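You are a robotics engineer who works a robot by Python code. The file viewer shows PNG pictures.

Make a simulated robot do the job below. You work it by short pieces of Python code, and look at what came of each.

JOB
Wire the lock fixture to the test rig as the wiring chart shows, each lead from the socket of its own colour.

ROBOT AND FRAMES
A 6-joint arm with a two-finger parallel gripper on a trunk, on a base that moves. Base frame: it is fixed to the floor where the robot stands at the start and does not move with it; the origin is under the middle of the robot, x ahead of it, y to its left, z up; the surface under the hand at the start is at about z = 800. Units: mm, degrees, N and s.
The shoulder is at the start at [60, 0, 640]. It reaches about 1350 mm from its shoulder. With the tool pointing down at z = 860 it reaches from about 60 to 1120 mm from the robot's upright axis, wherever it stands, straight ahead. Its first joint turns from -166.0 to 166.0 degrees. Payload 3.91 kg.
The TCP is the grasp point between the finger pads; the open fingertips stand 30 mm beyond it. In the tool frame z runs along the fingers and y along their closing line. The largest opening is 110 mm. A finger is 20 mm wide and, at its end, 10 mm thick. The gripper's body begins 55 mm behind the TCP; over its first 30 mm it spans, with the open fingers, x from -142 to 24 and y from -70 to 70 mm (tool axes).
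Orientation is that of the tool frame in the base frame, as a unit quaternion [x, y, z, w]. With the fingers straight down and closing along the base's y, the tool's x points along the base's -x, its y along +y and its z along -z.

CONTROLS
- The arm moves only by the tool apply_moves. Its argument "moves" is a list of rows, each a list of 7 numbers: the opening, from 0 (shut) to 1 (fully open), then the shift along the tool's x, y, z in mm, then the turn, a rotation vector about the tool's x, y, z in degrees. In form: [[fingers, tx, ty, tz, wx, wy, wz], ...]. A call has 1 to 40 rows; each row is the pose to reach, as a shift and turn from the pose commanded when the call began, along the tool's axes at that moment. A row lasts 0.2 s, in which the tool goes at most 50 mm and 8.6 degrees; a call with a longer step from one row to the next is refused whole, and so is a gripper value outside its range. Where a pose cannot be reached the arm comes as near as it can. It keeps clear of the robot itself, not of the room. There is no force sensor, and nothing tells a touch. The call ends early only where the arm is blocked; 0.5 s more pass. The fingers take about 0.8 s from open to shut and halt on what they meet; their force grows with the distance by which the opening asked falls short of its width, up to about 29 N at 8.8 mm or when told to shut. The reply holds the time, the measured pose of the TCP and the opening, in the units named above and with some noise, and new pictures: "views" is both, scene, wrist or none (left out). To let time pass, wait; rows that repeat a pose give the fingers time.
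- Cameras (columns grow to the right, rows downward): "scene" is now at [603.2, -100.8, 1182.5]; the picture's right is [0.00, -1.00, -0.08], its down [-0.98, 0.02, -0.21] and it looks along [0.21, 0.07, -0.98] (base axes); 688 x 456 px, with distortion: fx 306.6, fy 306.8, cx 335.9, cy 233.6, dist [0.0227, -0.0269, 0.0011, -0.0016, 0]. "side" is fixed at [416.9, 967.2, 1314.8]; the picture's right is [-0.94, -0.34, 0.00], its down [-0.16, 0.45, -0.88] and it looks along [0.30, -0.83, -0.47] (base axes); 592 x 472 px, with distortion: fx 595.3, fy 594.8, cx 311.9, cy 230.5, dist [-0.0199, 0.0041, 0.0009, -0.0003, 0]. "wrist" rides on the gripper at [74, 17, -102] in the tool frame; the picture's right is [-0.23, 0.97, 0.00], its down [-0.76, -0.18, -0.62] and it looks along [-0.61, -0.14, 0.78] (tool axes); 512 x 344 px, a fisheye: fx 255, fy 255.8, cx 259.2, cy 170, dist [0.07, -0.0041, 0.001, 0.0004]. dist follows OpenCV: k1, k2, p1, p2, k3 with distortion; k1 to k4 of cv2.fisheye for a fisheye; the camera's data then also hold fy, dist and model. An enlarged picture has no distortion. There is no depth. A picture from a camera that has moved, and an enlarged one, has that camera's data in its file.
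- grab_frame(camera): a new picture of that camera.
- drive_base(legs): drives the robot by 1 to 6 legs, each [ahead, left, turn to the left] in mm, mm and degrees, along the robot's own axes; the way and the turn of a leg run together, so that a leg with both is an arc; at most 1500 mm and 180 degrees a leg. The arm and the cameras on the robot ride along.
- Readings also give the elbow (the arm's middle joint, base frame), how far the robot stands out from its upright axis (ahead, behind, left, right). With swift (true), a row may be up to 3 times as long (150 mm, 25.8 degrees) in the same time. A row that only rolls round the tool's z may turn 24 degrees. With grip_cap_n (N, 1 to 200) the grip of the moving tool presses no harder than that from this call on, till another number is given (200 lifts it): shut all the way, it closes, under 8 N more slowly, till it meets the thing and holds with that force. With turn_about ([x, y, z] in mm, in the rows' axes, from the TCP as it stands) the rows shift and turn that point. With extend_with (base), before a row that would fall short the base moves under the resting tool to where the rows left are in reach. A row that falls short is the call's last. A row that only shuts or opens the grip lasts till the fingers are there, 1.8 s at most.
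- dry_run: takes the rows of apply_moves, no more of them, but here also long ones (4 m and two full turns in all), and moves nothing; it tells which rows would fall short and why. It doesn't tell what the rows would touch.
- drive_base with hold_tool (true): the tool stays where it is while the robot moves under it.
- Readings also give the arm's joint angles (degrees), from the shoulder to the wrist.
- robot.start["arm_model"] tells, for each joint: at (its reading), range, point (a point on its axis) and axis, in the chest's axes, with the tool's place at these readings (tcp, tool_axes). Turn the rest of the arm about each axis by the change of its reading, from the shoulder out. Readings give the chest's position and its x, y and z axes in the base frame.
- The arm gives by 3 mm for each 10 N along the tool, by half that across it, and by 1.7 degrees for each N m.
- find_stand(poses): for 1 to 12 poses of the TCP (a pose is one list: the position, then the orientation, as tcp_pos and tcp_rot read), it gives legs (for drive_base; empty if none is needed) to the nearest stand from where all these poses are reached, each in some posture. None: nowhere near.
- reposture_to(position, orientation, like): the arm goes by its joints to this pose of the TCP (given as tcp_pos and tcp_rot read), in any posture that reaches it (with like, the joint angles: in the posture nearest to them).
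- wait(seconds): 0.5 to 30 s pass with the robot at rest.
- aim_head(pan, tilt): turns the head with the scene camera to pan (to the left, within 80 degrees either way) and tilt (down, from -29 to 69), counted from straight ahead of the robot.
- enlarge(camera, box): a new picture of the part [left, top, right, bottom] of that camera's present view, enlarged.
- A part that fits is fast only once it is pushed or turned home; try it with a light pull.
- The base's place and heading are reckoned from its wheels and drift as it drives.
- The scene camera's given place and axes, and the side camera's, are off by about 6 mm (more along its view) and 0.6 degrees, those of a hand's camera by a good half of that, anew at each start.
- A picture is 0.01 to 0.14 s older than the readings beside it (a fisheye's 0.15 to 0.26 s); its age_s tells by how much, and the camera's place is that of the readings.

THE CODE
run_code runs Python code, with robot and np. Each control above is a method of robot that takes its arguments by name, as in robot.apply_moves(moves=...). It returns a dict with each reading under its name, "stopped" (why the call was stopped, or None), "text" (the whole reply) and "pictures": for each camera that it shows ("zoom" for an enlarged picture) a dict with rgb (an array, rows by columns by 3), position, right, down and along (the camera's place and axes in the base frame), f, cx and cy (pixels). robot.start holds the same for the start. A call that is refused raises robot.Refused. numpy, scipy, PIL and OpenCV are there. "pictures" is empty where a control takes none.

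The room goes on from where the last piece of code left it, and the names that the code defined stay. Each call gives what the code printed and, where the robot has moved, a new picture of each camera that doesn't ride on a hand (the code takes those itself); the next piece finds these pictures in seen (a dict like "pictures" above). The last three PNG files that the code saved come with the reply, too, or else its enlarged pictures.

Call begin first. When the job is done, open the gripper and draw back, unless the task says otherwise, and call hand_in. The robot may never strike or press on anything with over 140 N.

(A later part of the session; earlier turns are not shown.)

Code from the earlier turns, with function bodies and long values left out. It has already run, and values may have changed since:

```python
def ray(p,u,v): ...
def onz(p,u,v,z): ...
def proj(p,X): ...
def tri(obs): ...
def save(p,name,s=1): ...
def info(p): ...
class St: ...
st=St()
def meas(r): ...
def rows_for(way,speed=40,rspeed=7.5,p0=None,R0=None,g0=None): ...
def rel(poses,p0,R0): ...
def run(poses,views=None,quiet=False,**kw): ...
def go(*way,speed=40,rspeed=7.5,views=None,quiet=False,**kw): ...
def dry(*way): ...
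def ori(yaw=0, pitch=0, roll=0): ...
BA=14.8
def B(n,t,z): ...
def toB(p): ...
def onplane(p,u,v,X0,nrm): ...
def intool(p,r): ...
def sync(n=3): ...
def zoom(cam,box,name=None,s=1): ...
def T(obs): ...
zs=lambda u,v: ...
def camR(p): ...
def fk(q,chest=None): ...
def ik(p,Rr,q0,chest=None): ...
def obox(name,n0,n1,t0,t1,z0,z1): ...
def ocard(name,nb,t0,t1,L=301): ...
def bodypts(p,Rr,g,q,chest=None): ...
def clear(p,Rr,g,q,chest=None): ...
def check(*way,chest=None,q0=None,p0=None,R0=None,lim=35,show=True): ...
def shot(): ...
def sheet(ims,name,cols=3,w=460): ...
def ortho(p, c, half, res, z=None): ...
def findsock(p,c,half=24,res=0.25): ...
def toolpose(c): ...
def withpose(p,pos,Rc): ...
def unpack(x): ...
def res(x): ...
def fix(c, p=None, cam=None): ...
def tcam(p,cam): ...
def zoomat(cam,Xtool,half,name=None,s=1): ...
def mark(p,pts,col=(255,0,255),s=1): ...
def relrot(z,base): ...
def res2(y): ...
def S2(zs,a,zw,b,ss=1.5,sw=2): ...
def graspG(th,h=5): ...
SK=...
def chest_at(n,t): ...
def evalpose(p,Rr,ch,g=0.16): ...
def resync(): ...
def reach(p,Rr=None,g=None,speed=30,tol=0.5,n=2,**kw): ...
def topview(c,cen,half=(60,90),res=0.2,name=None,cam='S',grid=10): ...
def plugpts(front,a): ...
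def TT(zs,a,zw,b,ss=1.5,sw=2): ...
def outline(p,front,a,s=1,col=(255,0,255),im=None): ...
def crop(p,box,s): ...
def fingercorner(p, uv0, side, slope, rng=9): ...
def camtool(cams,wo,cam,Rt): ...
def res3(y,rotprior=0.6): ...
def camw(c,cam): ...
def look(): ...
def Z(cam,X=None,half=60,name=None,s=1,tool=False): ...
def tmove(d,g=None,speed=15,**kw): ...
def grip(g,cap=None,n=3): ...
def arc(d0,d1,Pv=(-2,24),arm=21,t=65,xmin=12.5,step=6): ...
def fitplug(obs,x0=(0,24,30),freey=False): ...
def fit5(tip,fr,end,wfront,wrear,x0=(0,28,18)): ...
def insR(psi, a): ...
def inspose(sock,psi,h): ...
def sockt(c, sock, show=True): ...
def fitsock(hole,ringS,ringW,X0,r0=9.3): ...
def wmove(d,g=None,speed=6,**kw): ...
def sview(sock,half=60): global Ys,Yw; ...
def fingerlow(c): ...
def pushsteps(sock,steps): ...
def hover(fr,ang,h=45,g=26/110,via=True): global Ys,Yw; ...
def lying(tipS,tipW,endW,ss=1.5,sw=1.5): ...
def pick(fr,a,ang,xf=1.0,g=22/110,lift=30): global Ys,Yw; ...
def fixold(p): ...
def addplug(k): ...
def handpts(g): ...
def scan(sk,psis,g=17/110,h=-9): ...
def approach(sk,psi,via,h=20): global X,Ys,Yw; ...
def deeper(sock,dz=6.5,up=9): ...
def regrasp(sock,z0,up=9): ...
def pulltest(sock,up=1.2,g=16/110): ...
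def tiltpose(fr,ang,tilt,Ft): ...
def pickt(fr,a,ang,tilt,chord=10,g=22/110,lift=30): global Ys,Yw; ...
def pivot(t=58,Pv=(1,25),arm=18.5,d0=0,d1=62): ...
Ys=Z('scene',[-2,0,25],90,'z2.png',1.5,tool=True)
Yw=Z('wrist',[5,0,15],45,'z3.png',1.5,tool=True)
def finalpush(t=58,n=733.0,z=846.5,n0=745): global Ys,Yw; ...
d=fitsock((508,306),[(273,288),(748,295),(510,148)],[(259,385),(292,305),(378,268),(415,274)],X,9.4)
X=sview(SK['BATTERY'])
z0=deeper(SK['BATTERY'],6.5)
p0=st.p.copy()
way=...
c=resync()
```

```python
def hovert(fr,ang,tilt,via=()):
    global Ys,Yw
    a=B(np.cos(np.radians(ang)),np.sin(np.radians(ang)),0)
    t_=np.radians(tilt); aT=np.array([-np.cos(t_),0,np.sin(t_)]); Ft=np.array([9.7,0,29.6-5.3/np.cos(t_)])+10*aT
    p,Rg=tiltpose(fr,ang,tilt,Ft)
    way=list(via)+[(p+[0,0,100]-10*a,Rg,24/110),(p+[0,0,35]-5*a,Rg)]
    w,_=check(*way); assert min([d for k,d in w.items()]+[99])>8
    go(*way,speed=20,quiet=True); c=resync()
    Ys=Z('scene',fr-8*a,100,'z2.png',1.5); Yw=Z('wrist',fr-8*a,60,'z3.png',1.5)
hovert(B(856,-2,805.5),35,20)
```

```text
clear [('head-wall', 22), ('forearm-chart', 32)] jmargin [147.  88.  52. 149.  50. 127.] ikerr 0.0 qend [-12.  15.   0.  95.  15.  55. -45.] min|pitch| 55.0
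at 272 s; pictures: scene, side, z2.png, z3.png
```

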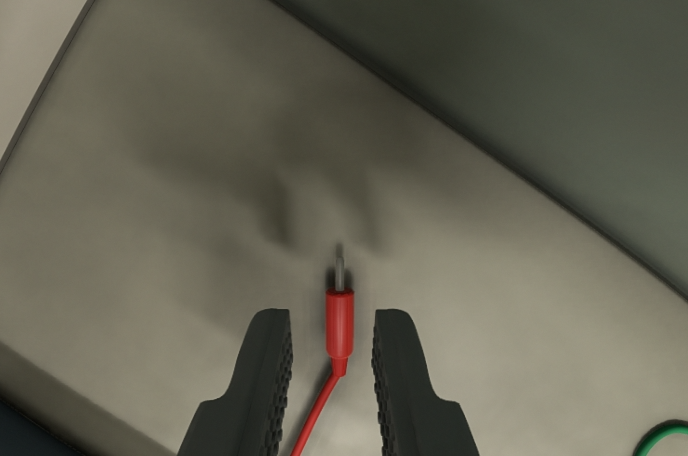

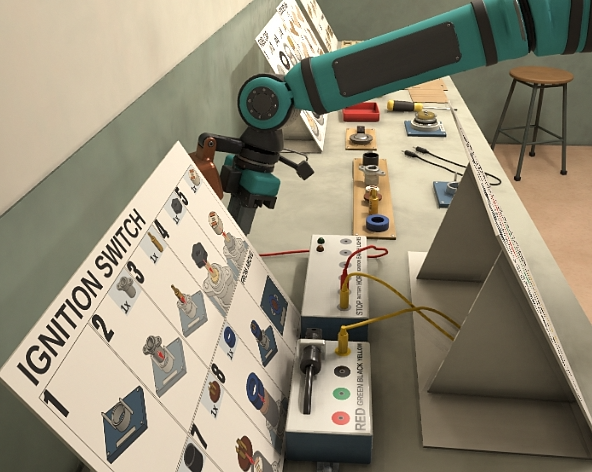

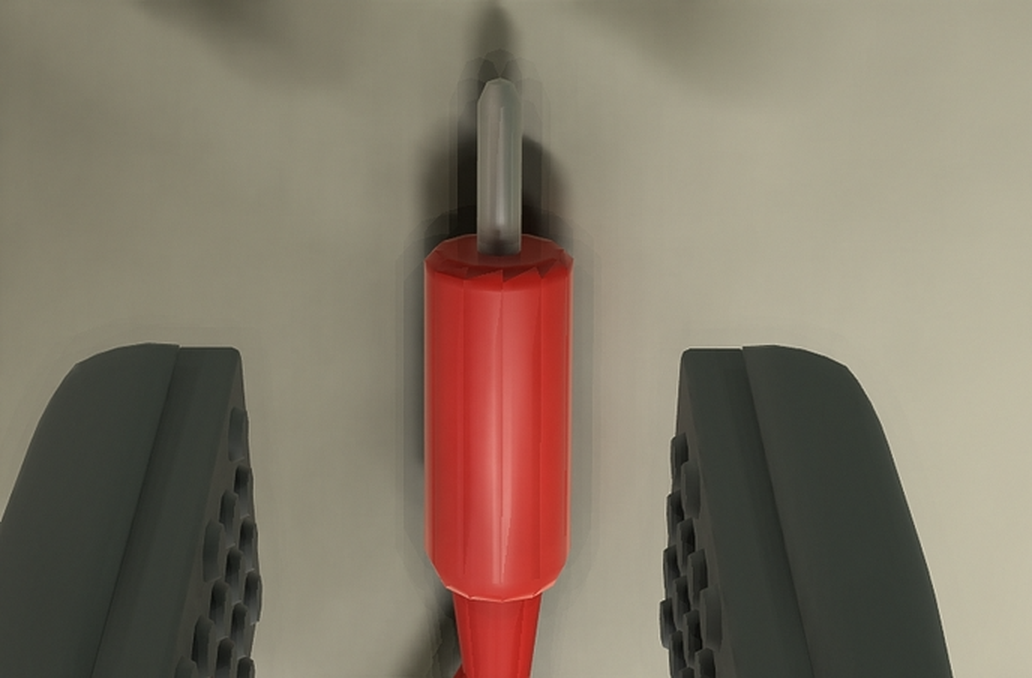

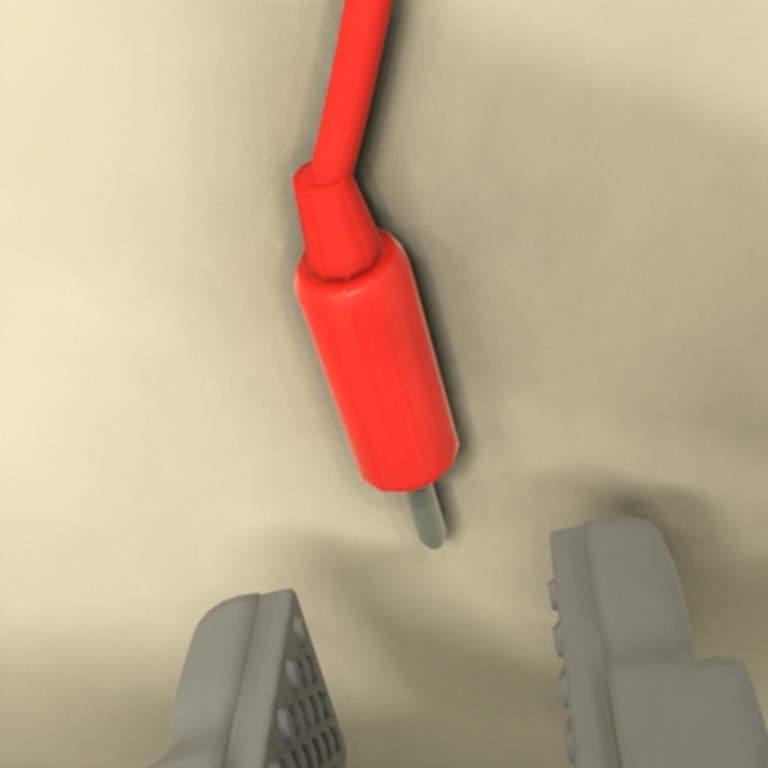

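```python
fr,a,ang=lying((499,81),(434,542),(323,172))
pickt(fr,a,ang,20,10.5,lift=20)
way=[(st.p+B(-30,-10,50),None),(B(770,-20,960),ori(BA+10,8)),(B(745,58,950),ori(BA))]
check(*way); go(*way,speed=15,rspeed=5); c=resync(); save(c['W'],'w.png',2)
```

```text
tip [866.75   5.82 806.11] [0.1, 0.1] len 49.7 ang 34.4
clear [('finger-bench', 1), ('forearm-chart', 16), ('head-wall', 19)] jmargin [152.  99.  50. 149.  61. 127.] ikerr 0.0 qend [-12.  16.   0.  97.  15.  52. -45.] min|pitch| 52.0
t 274.4 pos [821.5 208.3 832.1] err [ 0.27 -1.04  0.15] rot err [ 0.12  0.3  -0.18] grip 22.1 j [-12.3, 15.8, 0.0, 97.0, 15.3, 51.8, -44.4]
grip 10.9
11.0 [-0.17  0.   27.55]
clear [('head-wall', 29), ('forearm-chart', 32)] jmargin [143.  93.  51. 149.  36. 128.] ikerr 0.0 qend [-21.   9.   0.  92.   0.  79.   6.] min|pitch| 55.0
t 282.0 pos [706.6 245.9 949.7] err [ 1.13 -0.48 -0.3 ] rot err [-0.1  -0.13  0.13] grip 11.0 j [-20.9, 9.2, 0.0, 91.9, -0.1, 78.5, 6.0]
at 283 s; pictures: scene, side, z1.png, w.png
```

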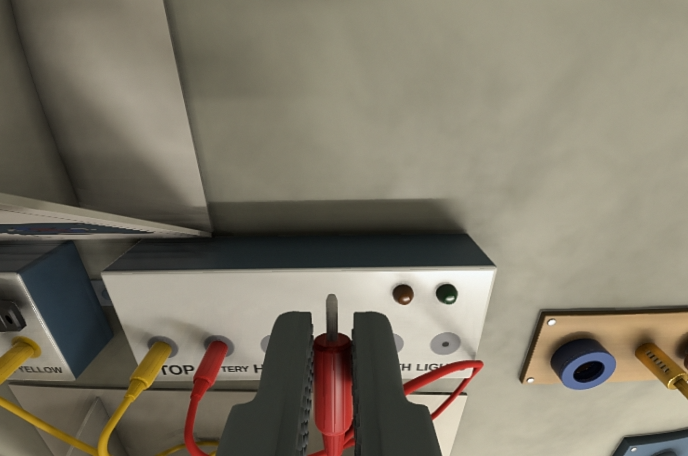

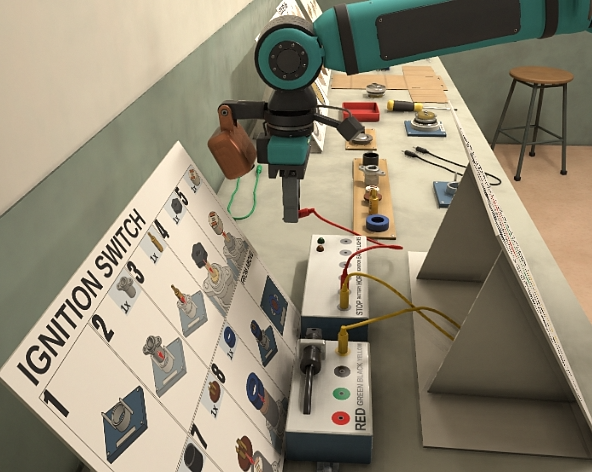

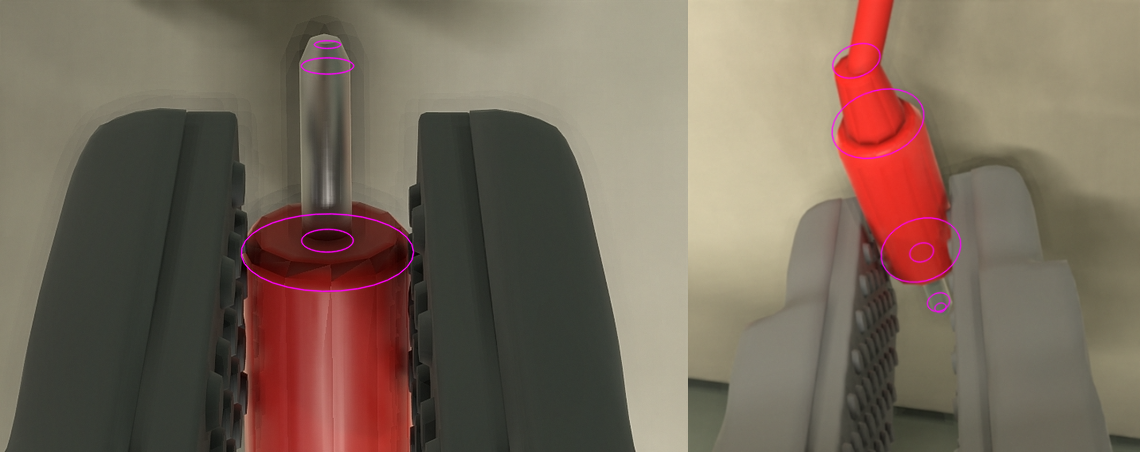

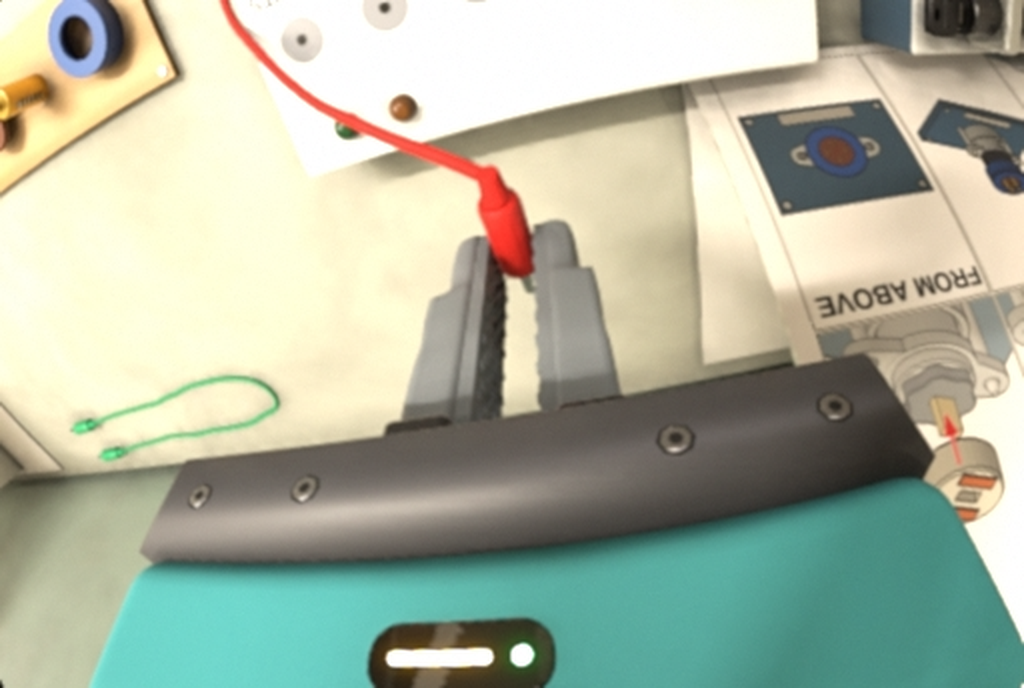

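```python
pivot(Pv=(1.8,26),arm=18,d0=16,d1=66)
finalpush(n0=743)
```

```text
arc end [738.19  57.5  857.3 ] cmd [737.1  58.  856.2]
push end [733.97  56.64 846.81]
11.1
at 296 s; pictures: scene, side, z2.png, z3.png
```

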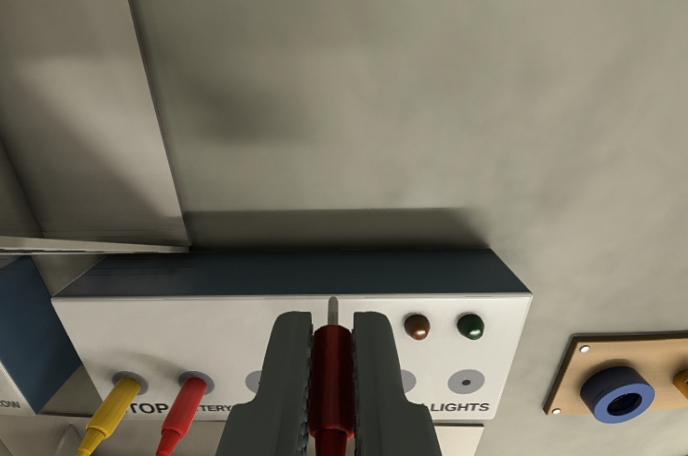

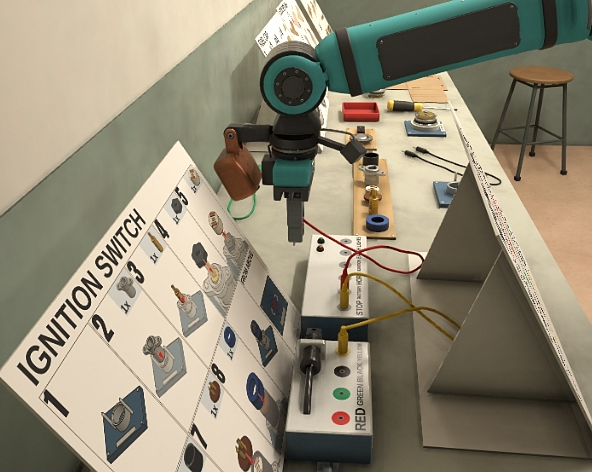

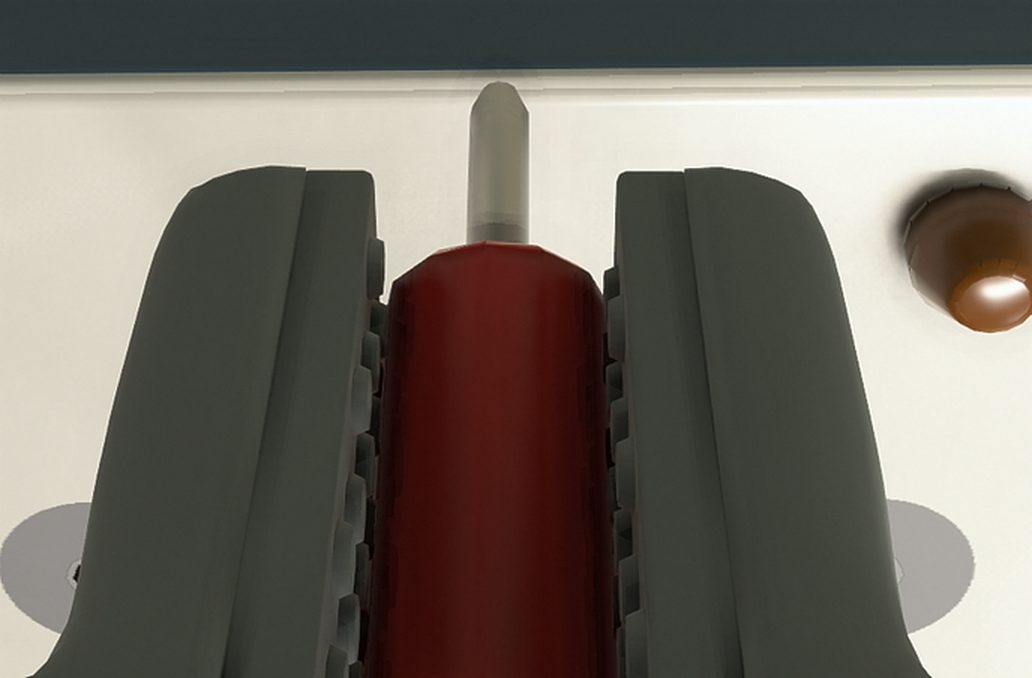

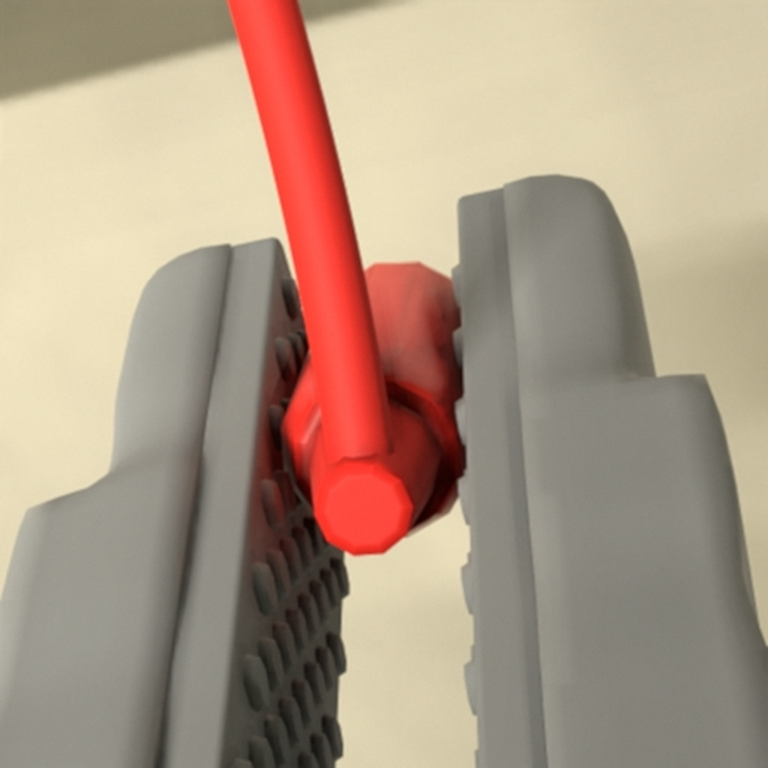

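```python
F,a_=fit5((499,81),(498,241),(363,506),(402,262),None)
scan('R',(-60,-50,40,50,60,70,90))
```

```text
front [-0.39 -0.01 30.43] theta 14.9 ay -0.003 res 0.14
-60 [('finger-tail', 11), ('head-bracket', 20), ('head-cyl', 20), ('head-plugY', 26), ('head-cyl2', 26), ('forearm-chart', 29), ('head-tail', 29)]
-50 [('finger-tail', 11), ('head-cyl', 21), ('head-bracket', 22), ('head-tail', 29)]
40 [('finger-tail', 11), ('head-igncard', 19), ('forearm-chart', 30)]
50 [('finger-tail', 10), ('forearm-chart', 29), ('head-igncard', 30)]
60 [('finger-tail', 11), ('forearm-chart', 27)]
70 [('finger-tail', 13), ('forearm-chart', 25)]
90 [('finger-tail', 15), ('forearm-chart', 19)]
at 296 s; pictures: z1.png
```

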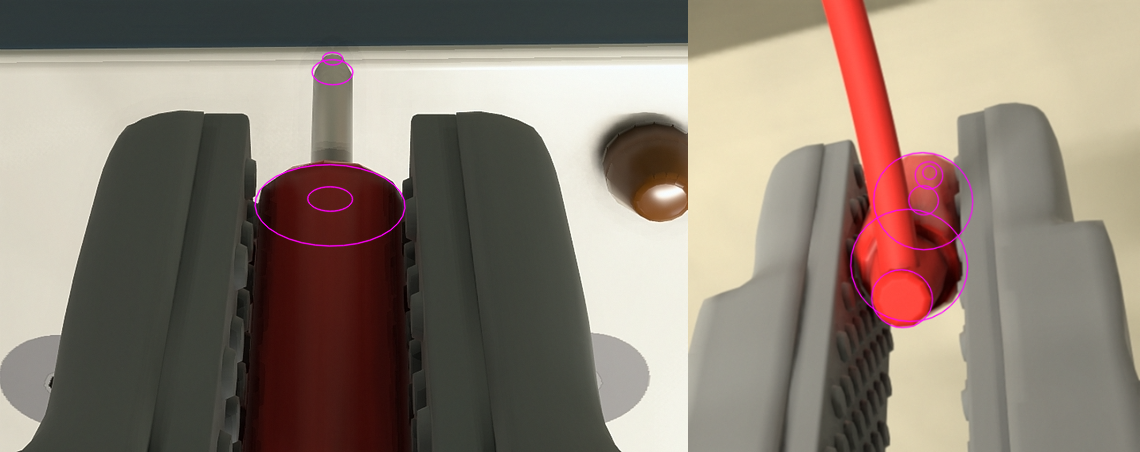

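```python
way=[(B(700,60,1000),ori(BA)),(B(650,150,1020),ori(BA+15,-5)),(B(645,270,1000),ori(BA+35,-8))]
check(*way); go(*way,speed=15,rspeed=5); c=resync(); zoom('side',[290,200,490,420],'z1.png',1.5); save(c['W'],'w.png',2)
```

```text
clear [] jmargin [123.  87.  52. 163.  24. 163.] ikerr 0.0 qend [-41.   8.   0.  88.  -1.  91.  -9.] min|pitch| 77.0
t 301.2 pos [556.1 425.6 999.4] err [ 1.47 -0.2  -0.6 ] rot err [ 0.    0.09 -0.01] grip 11.1 j [-41.1, 8.0, 0.0, 88.2, -1.1, 91.5, -8.6]
at 302 s; pictures: scene, side, z1.png, w.png
```

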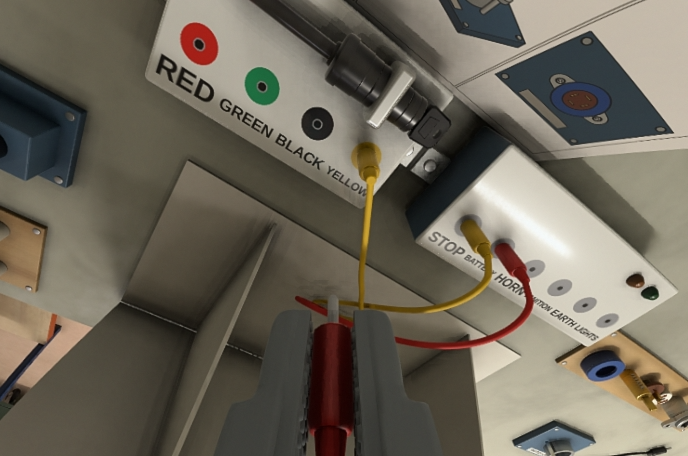

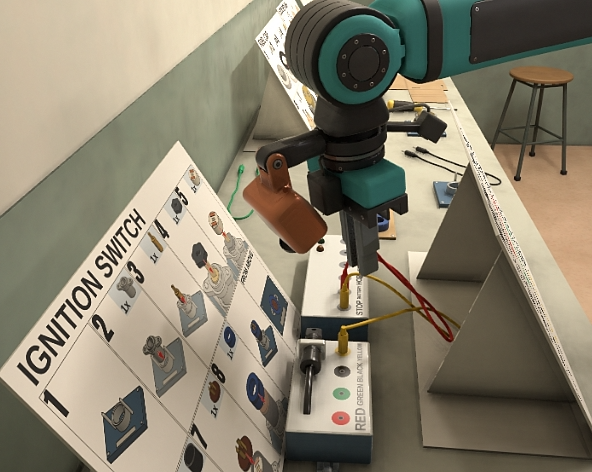

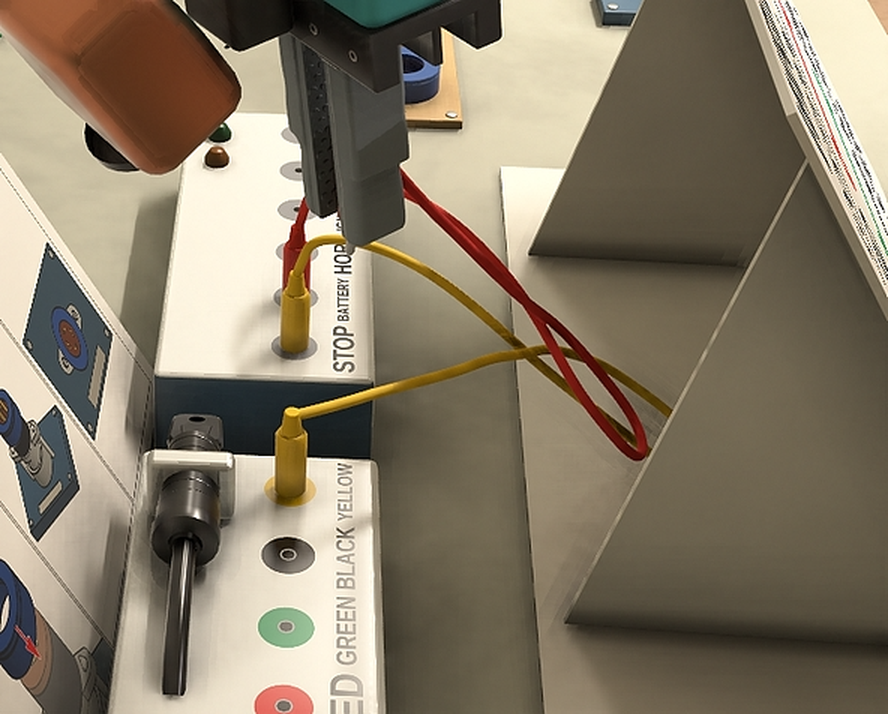

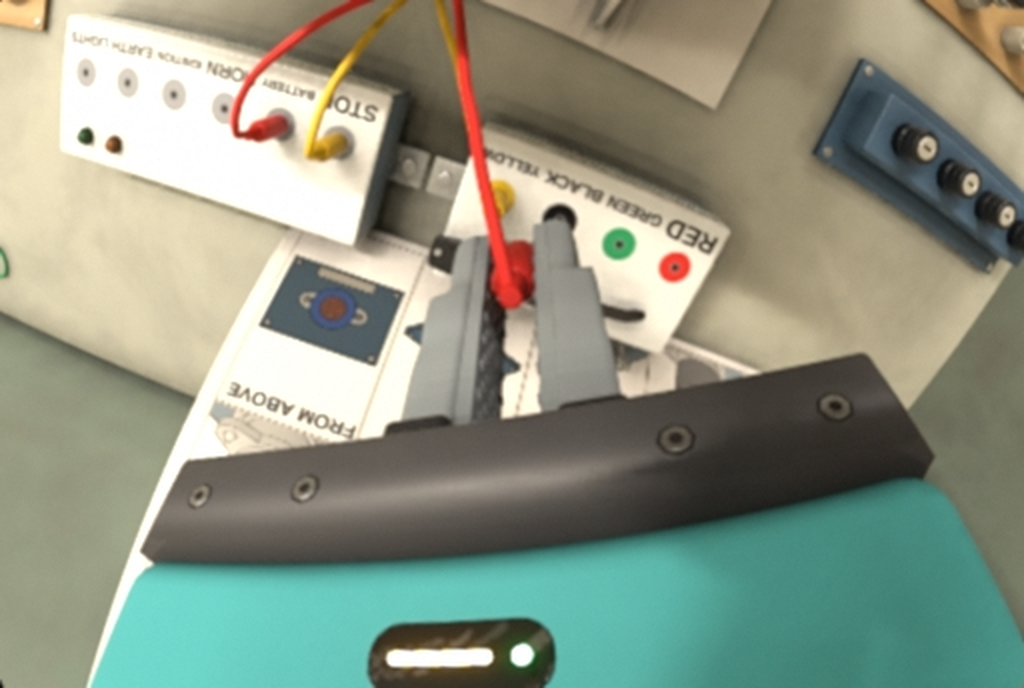

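```python
approach('R',50,[])
```

```text
clear [('finger-tail', 22), ('finger-fixture', 32)] jmargin [116.  94.  60. 160.  19. 156.] ikerr 0.0 qend [-48.  18.   0.  86.  -4.  91. -16.] min|pitch| 91.0
at [665.55 371.17 907.98] err [ 0.42 -0.53  0.28] grip 11.1
at 308 s; pictures: scene, side, z2.png, z3.png
```

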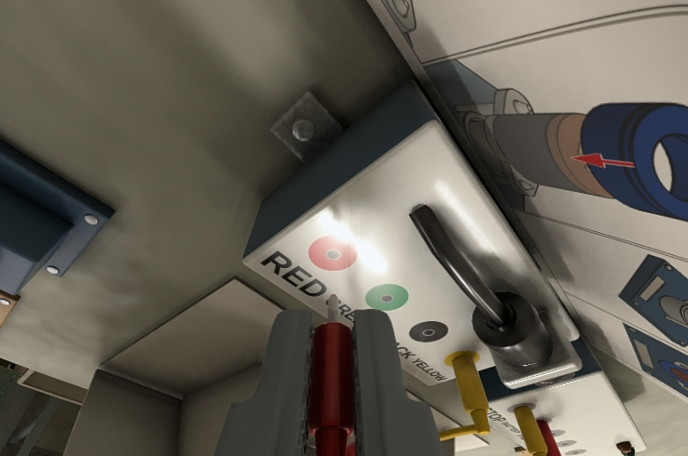

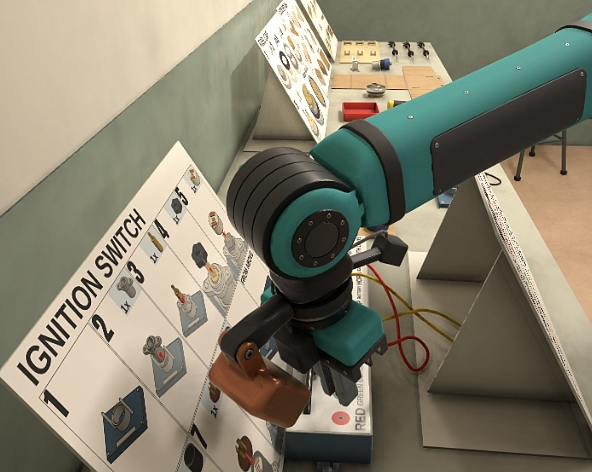

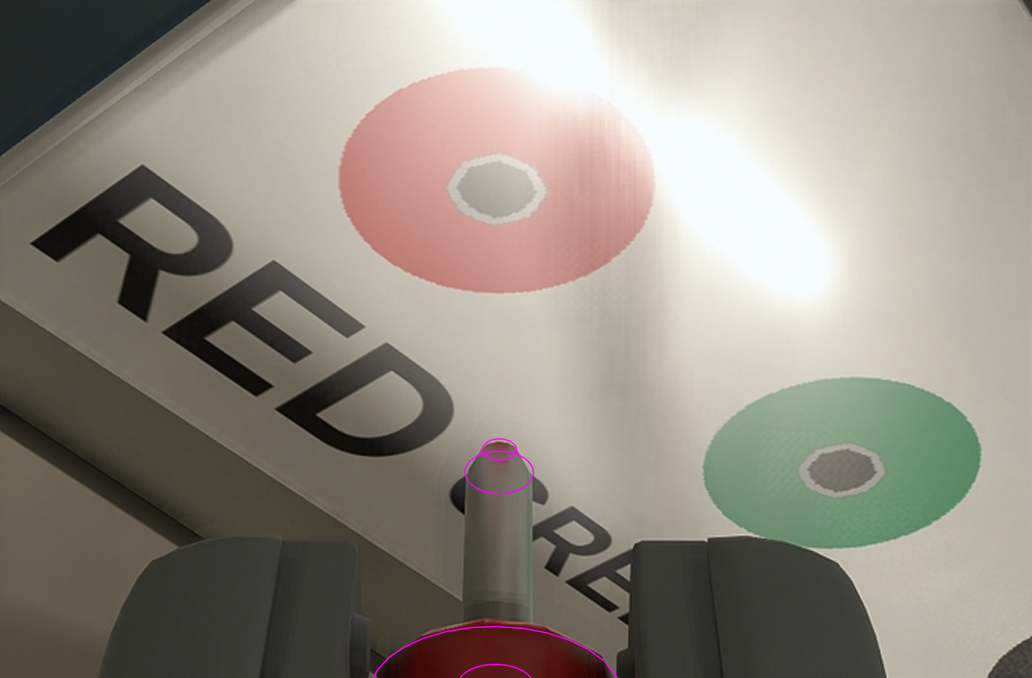

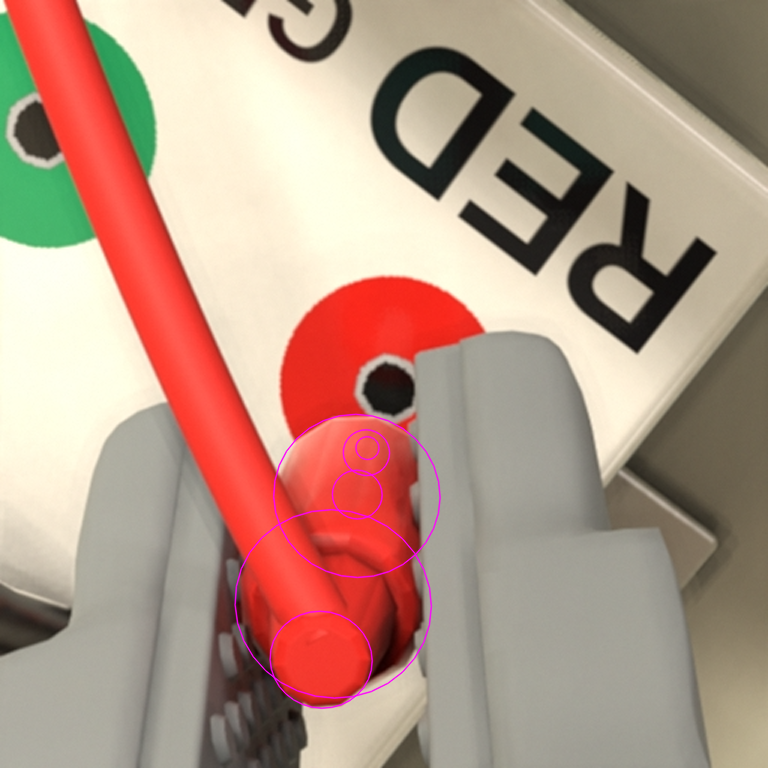

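```python
d=fitsock((497,189),[(339,180),(655,180),(485,68),(500,293)],[(280,388),(310,311),(390,276),(470,315)],X,9.35)
wmove(d+[0,0,2]); X=sview(SK['R'])
```

```text
socket [659.92 365.93 844.53] r 9.50 res [ 0.5 -0.2 -1.1  1.8  0.6 -0.2  1.7  0.9 -0.3 -2.8 -1.8  1.   1.7] 
tip->socket (bench) [ -0.6    0.27 -19.95]
tip (nominal grasp) [658.65 365.36 846.63] grip 11.1
at 310 s; pictures: scene, side, z2.png, z3.png
```

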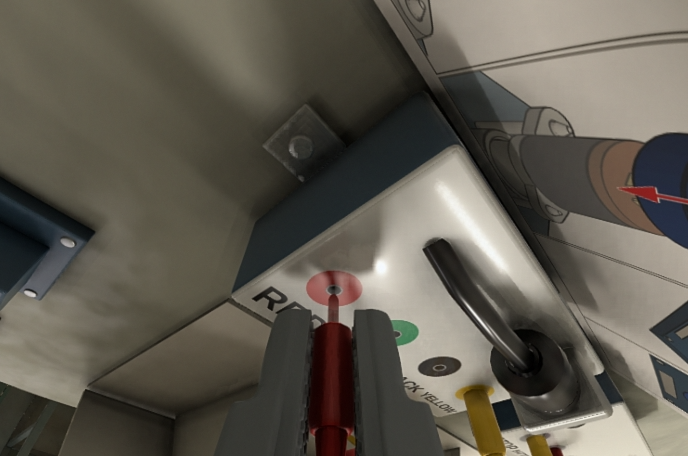

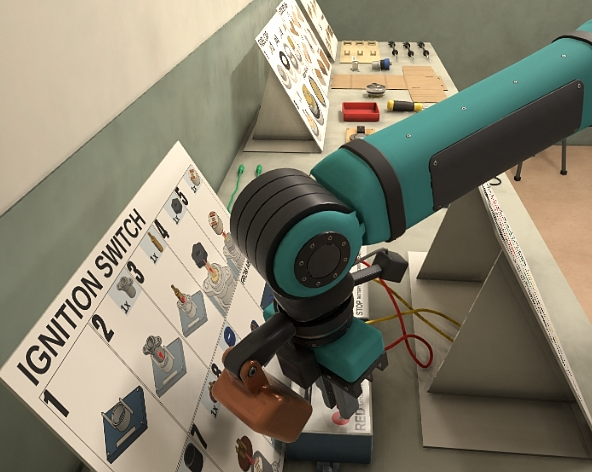

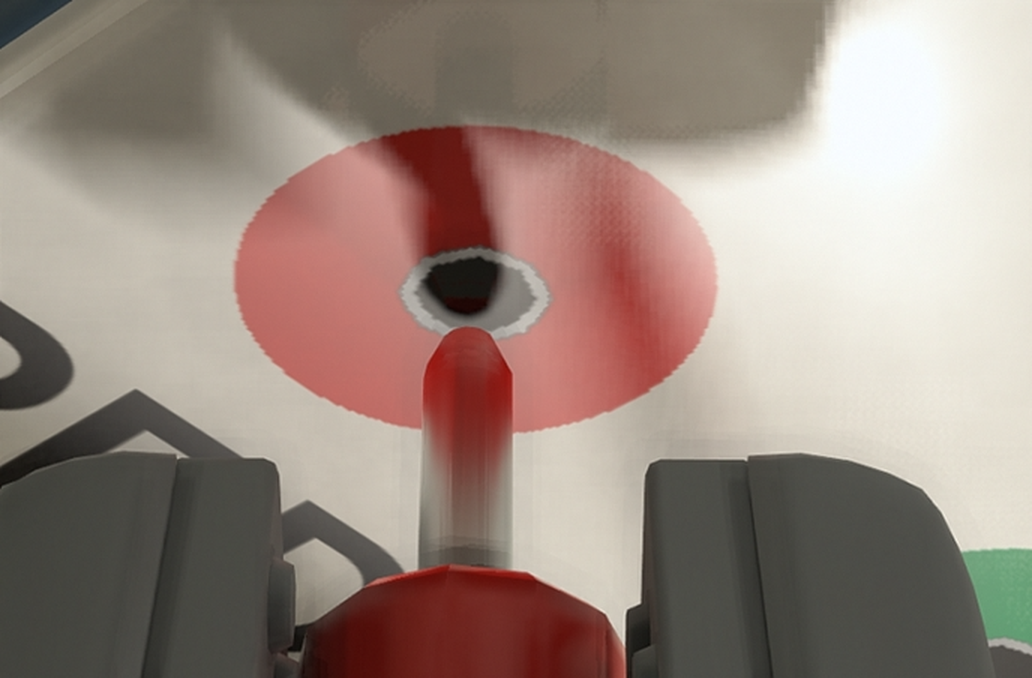

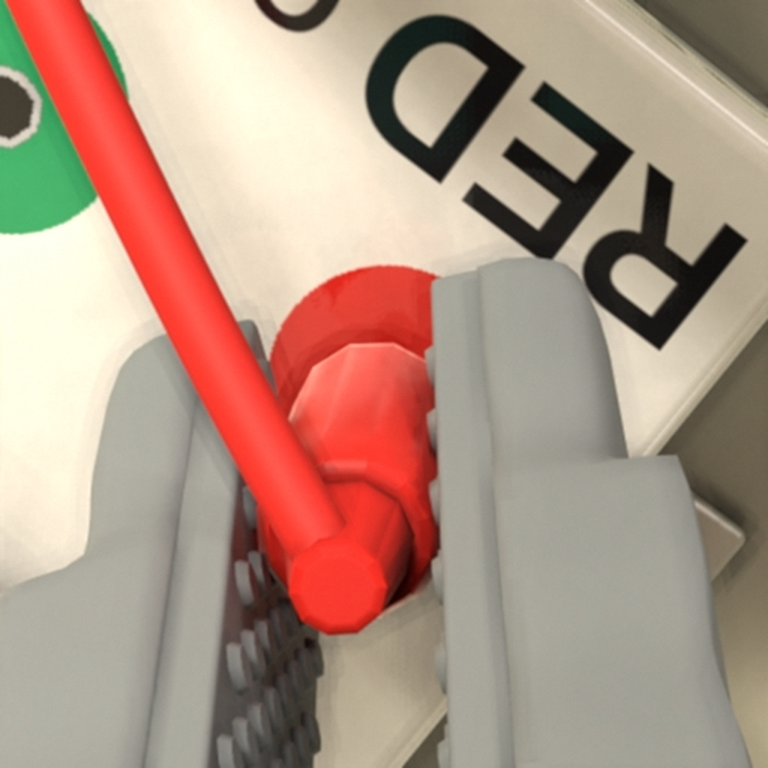

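```python
d=fitsock((476,294),[(234,276),(717,278),(470,126)],[(270,368),(305,295),(385,265),(430,273)],X,9.4)
wmove(d*[1,1,0]+[0,0,-0.5],speed=2); wmove([0,0,-5.5],speed=1.5); X=sview(SK['R']); print('cmd-true',toB(st.p-st.c['tp']),'finger gap',fingerlow(st.c))
```

```text
socket [659.67 366.18 845.45] r 9.51 res [ 0.4  0.4 -0.8  0.9  0.6 -0.1  0.6  1.  -2.2 -0.   0.2  0.6] 
tip->socket (bench) [ 1.01  0.82 -1.18]
tip (nominal grasp) [660.17 366.08 841.32] grip 11.1
cmd-true [ 0.77  0.58 -0.78] finger gap 8.821898924372386
at 312 s; pictures: scene, side, z2.png, z3.png
```

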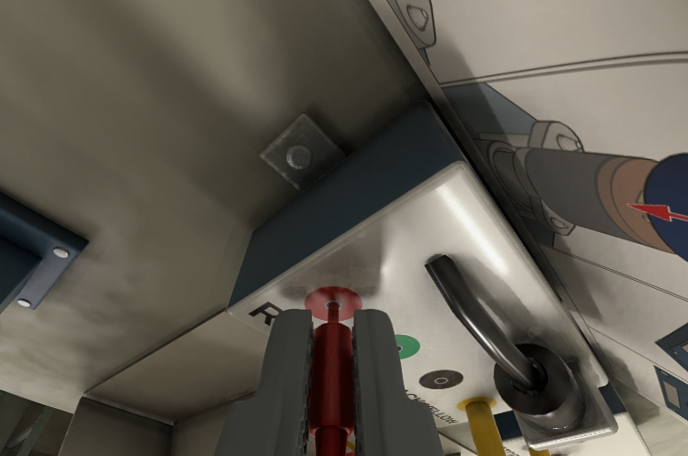

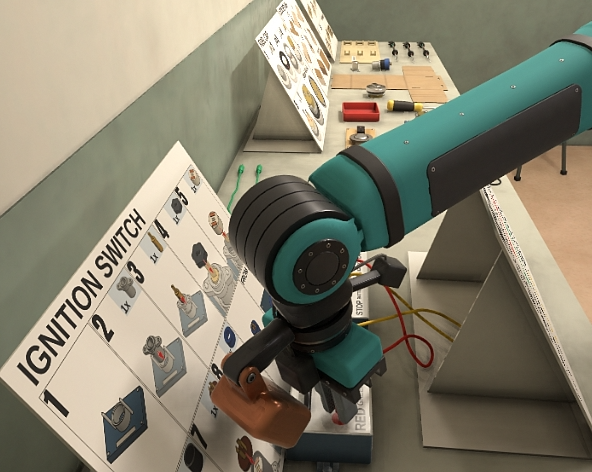

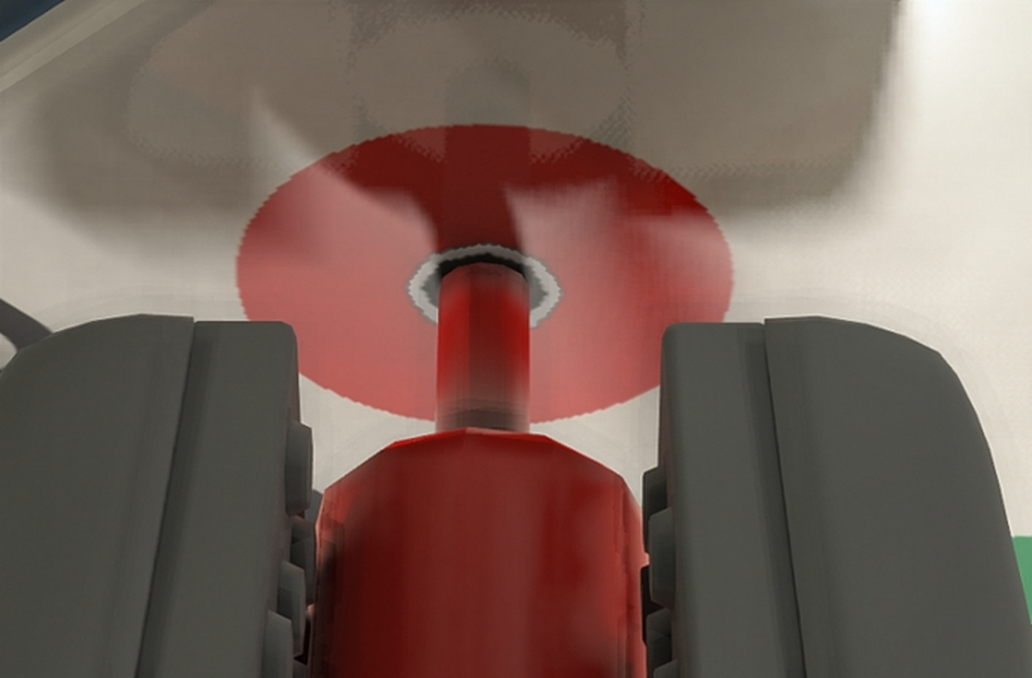

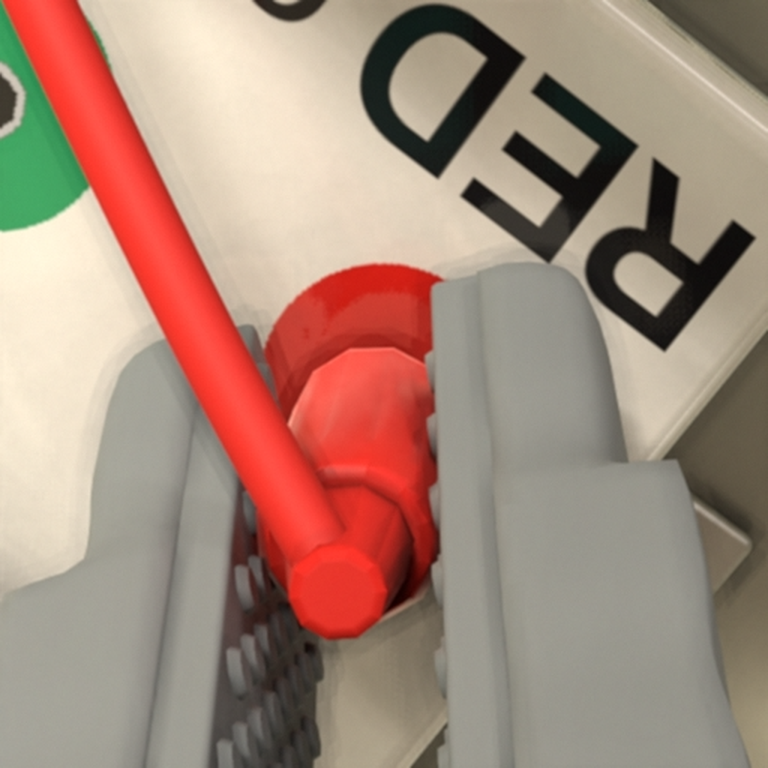

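```python
z0=deeper(SK['R'],5.5)
wmove([0,0,1.5],speed=2); regrasp(SK['R'],z0,7.5)
pushsteps(SK['R'],[5,4,2,1.5])
```

```text
cmd-true [ 1.27  0.07 -1.75] finger gap 4.3
grip 15.7
grip 10.9
cmd-true [ 1.14 -0.87  0.4 ] finger gap 11.2
step 5 cmd-true [ 0.47 -0.64 -2.64] finger gap 9.3 10.9
step 4 cmd-true [ 1.32 -0.78 -2.68] finger gap 5.3 10.7
step 2 cmd-true [ 1.3  -0.79 -4.68] finger gap 5.3 10.7
step 1.5 cmd-true [ 1.3  -0.79 -6.16] finger gap 5.3 10.7
at 323 s; pictures: scene, side, z2.png, z1.png
```

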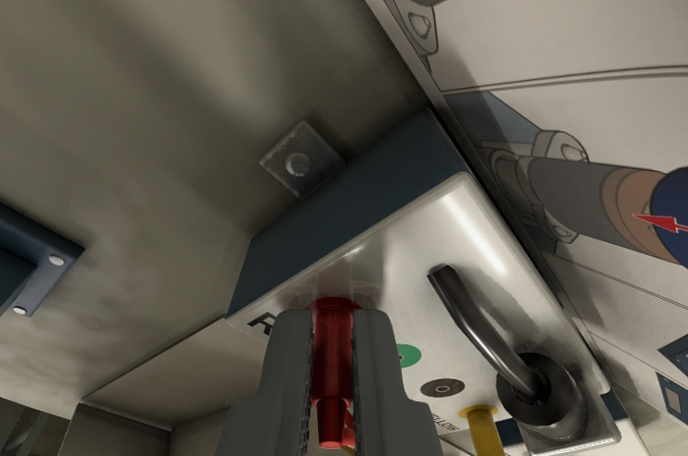

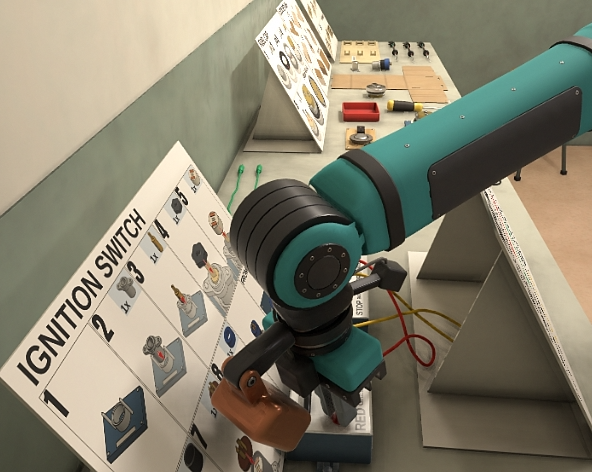

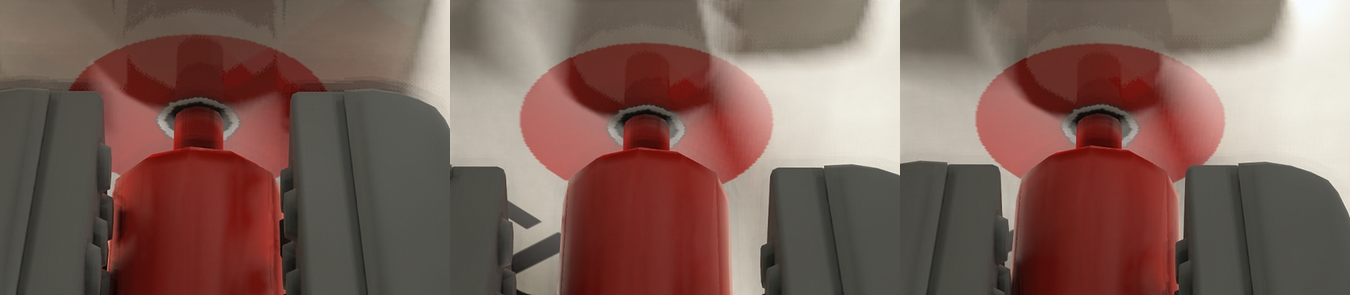

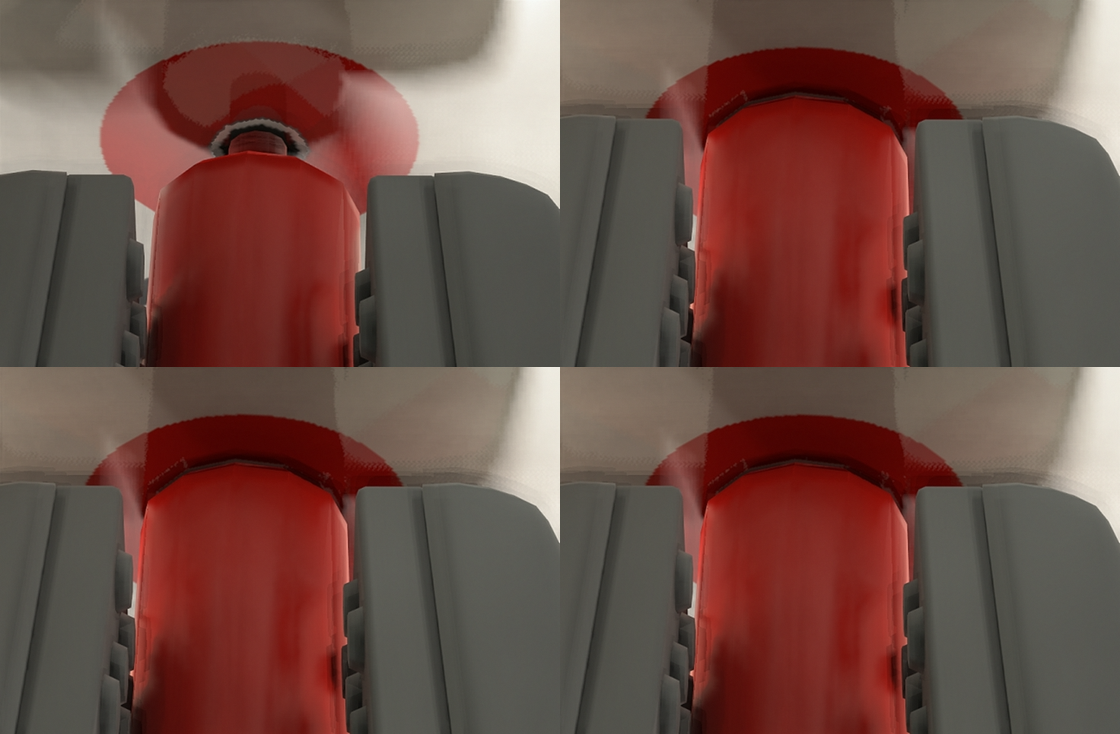

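```python
pulltest(SK['R'],g=18/110)
p0=st.p.copy()
way=[(p0+[0,0,22],None,None,5),(p0+[0,0,50]+st.R.apply([0,0,-10]),None,None,8),(p0+[0,0,120]+st.R.apply([0,0,-10]),None),(B(660,230,1080),ori(BA,15))]
check(*way); go(*way,speed=15,rspeed=5); addplug('R'); grip(1,n=4); c=resync(); topview(c,(630,230,880),(110,220),0.42,'z2.png',grid=20); zoom('side',[290,220,490,460],'z3.png',1.5)
```

```text
pull: cmd-true [ 1.27 -0.65  1.2 ] finger gap 5.3 -> 5.3
grip 17.7
clear [('finger-fixture', 10), ('finger-tail', 11), ('head-igncard', 32), ('forearm-chart', 33)] jmargin [116.  84.  58. 158.  13. 147.] ikerr 0.0 qend [-39.   0.   0.  89.  -6.  76.  25.] min|pitch| 76.0
t 333.8 pos [ 576.4  392.1 1080.5] err [-2.95  1.14  0.5 ] rot err [ 0.01 -0.07  0.15] grip 17.7 j [-39.2, 0.3, 0.0, 89.5, -6.2, 76.2, 25.0]
grip 109.8
at 336 s; pictures: scene, side, z1.png, z2.png, z3.png
```

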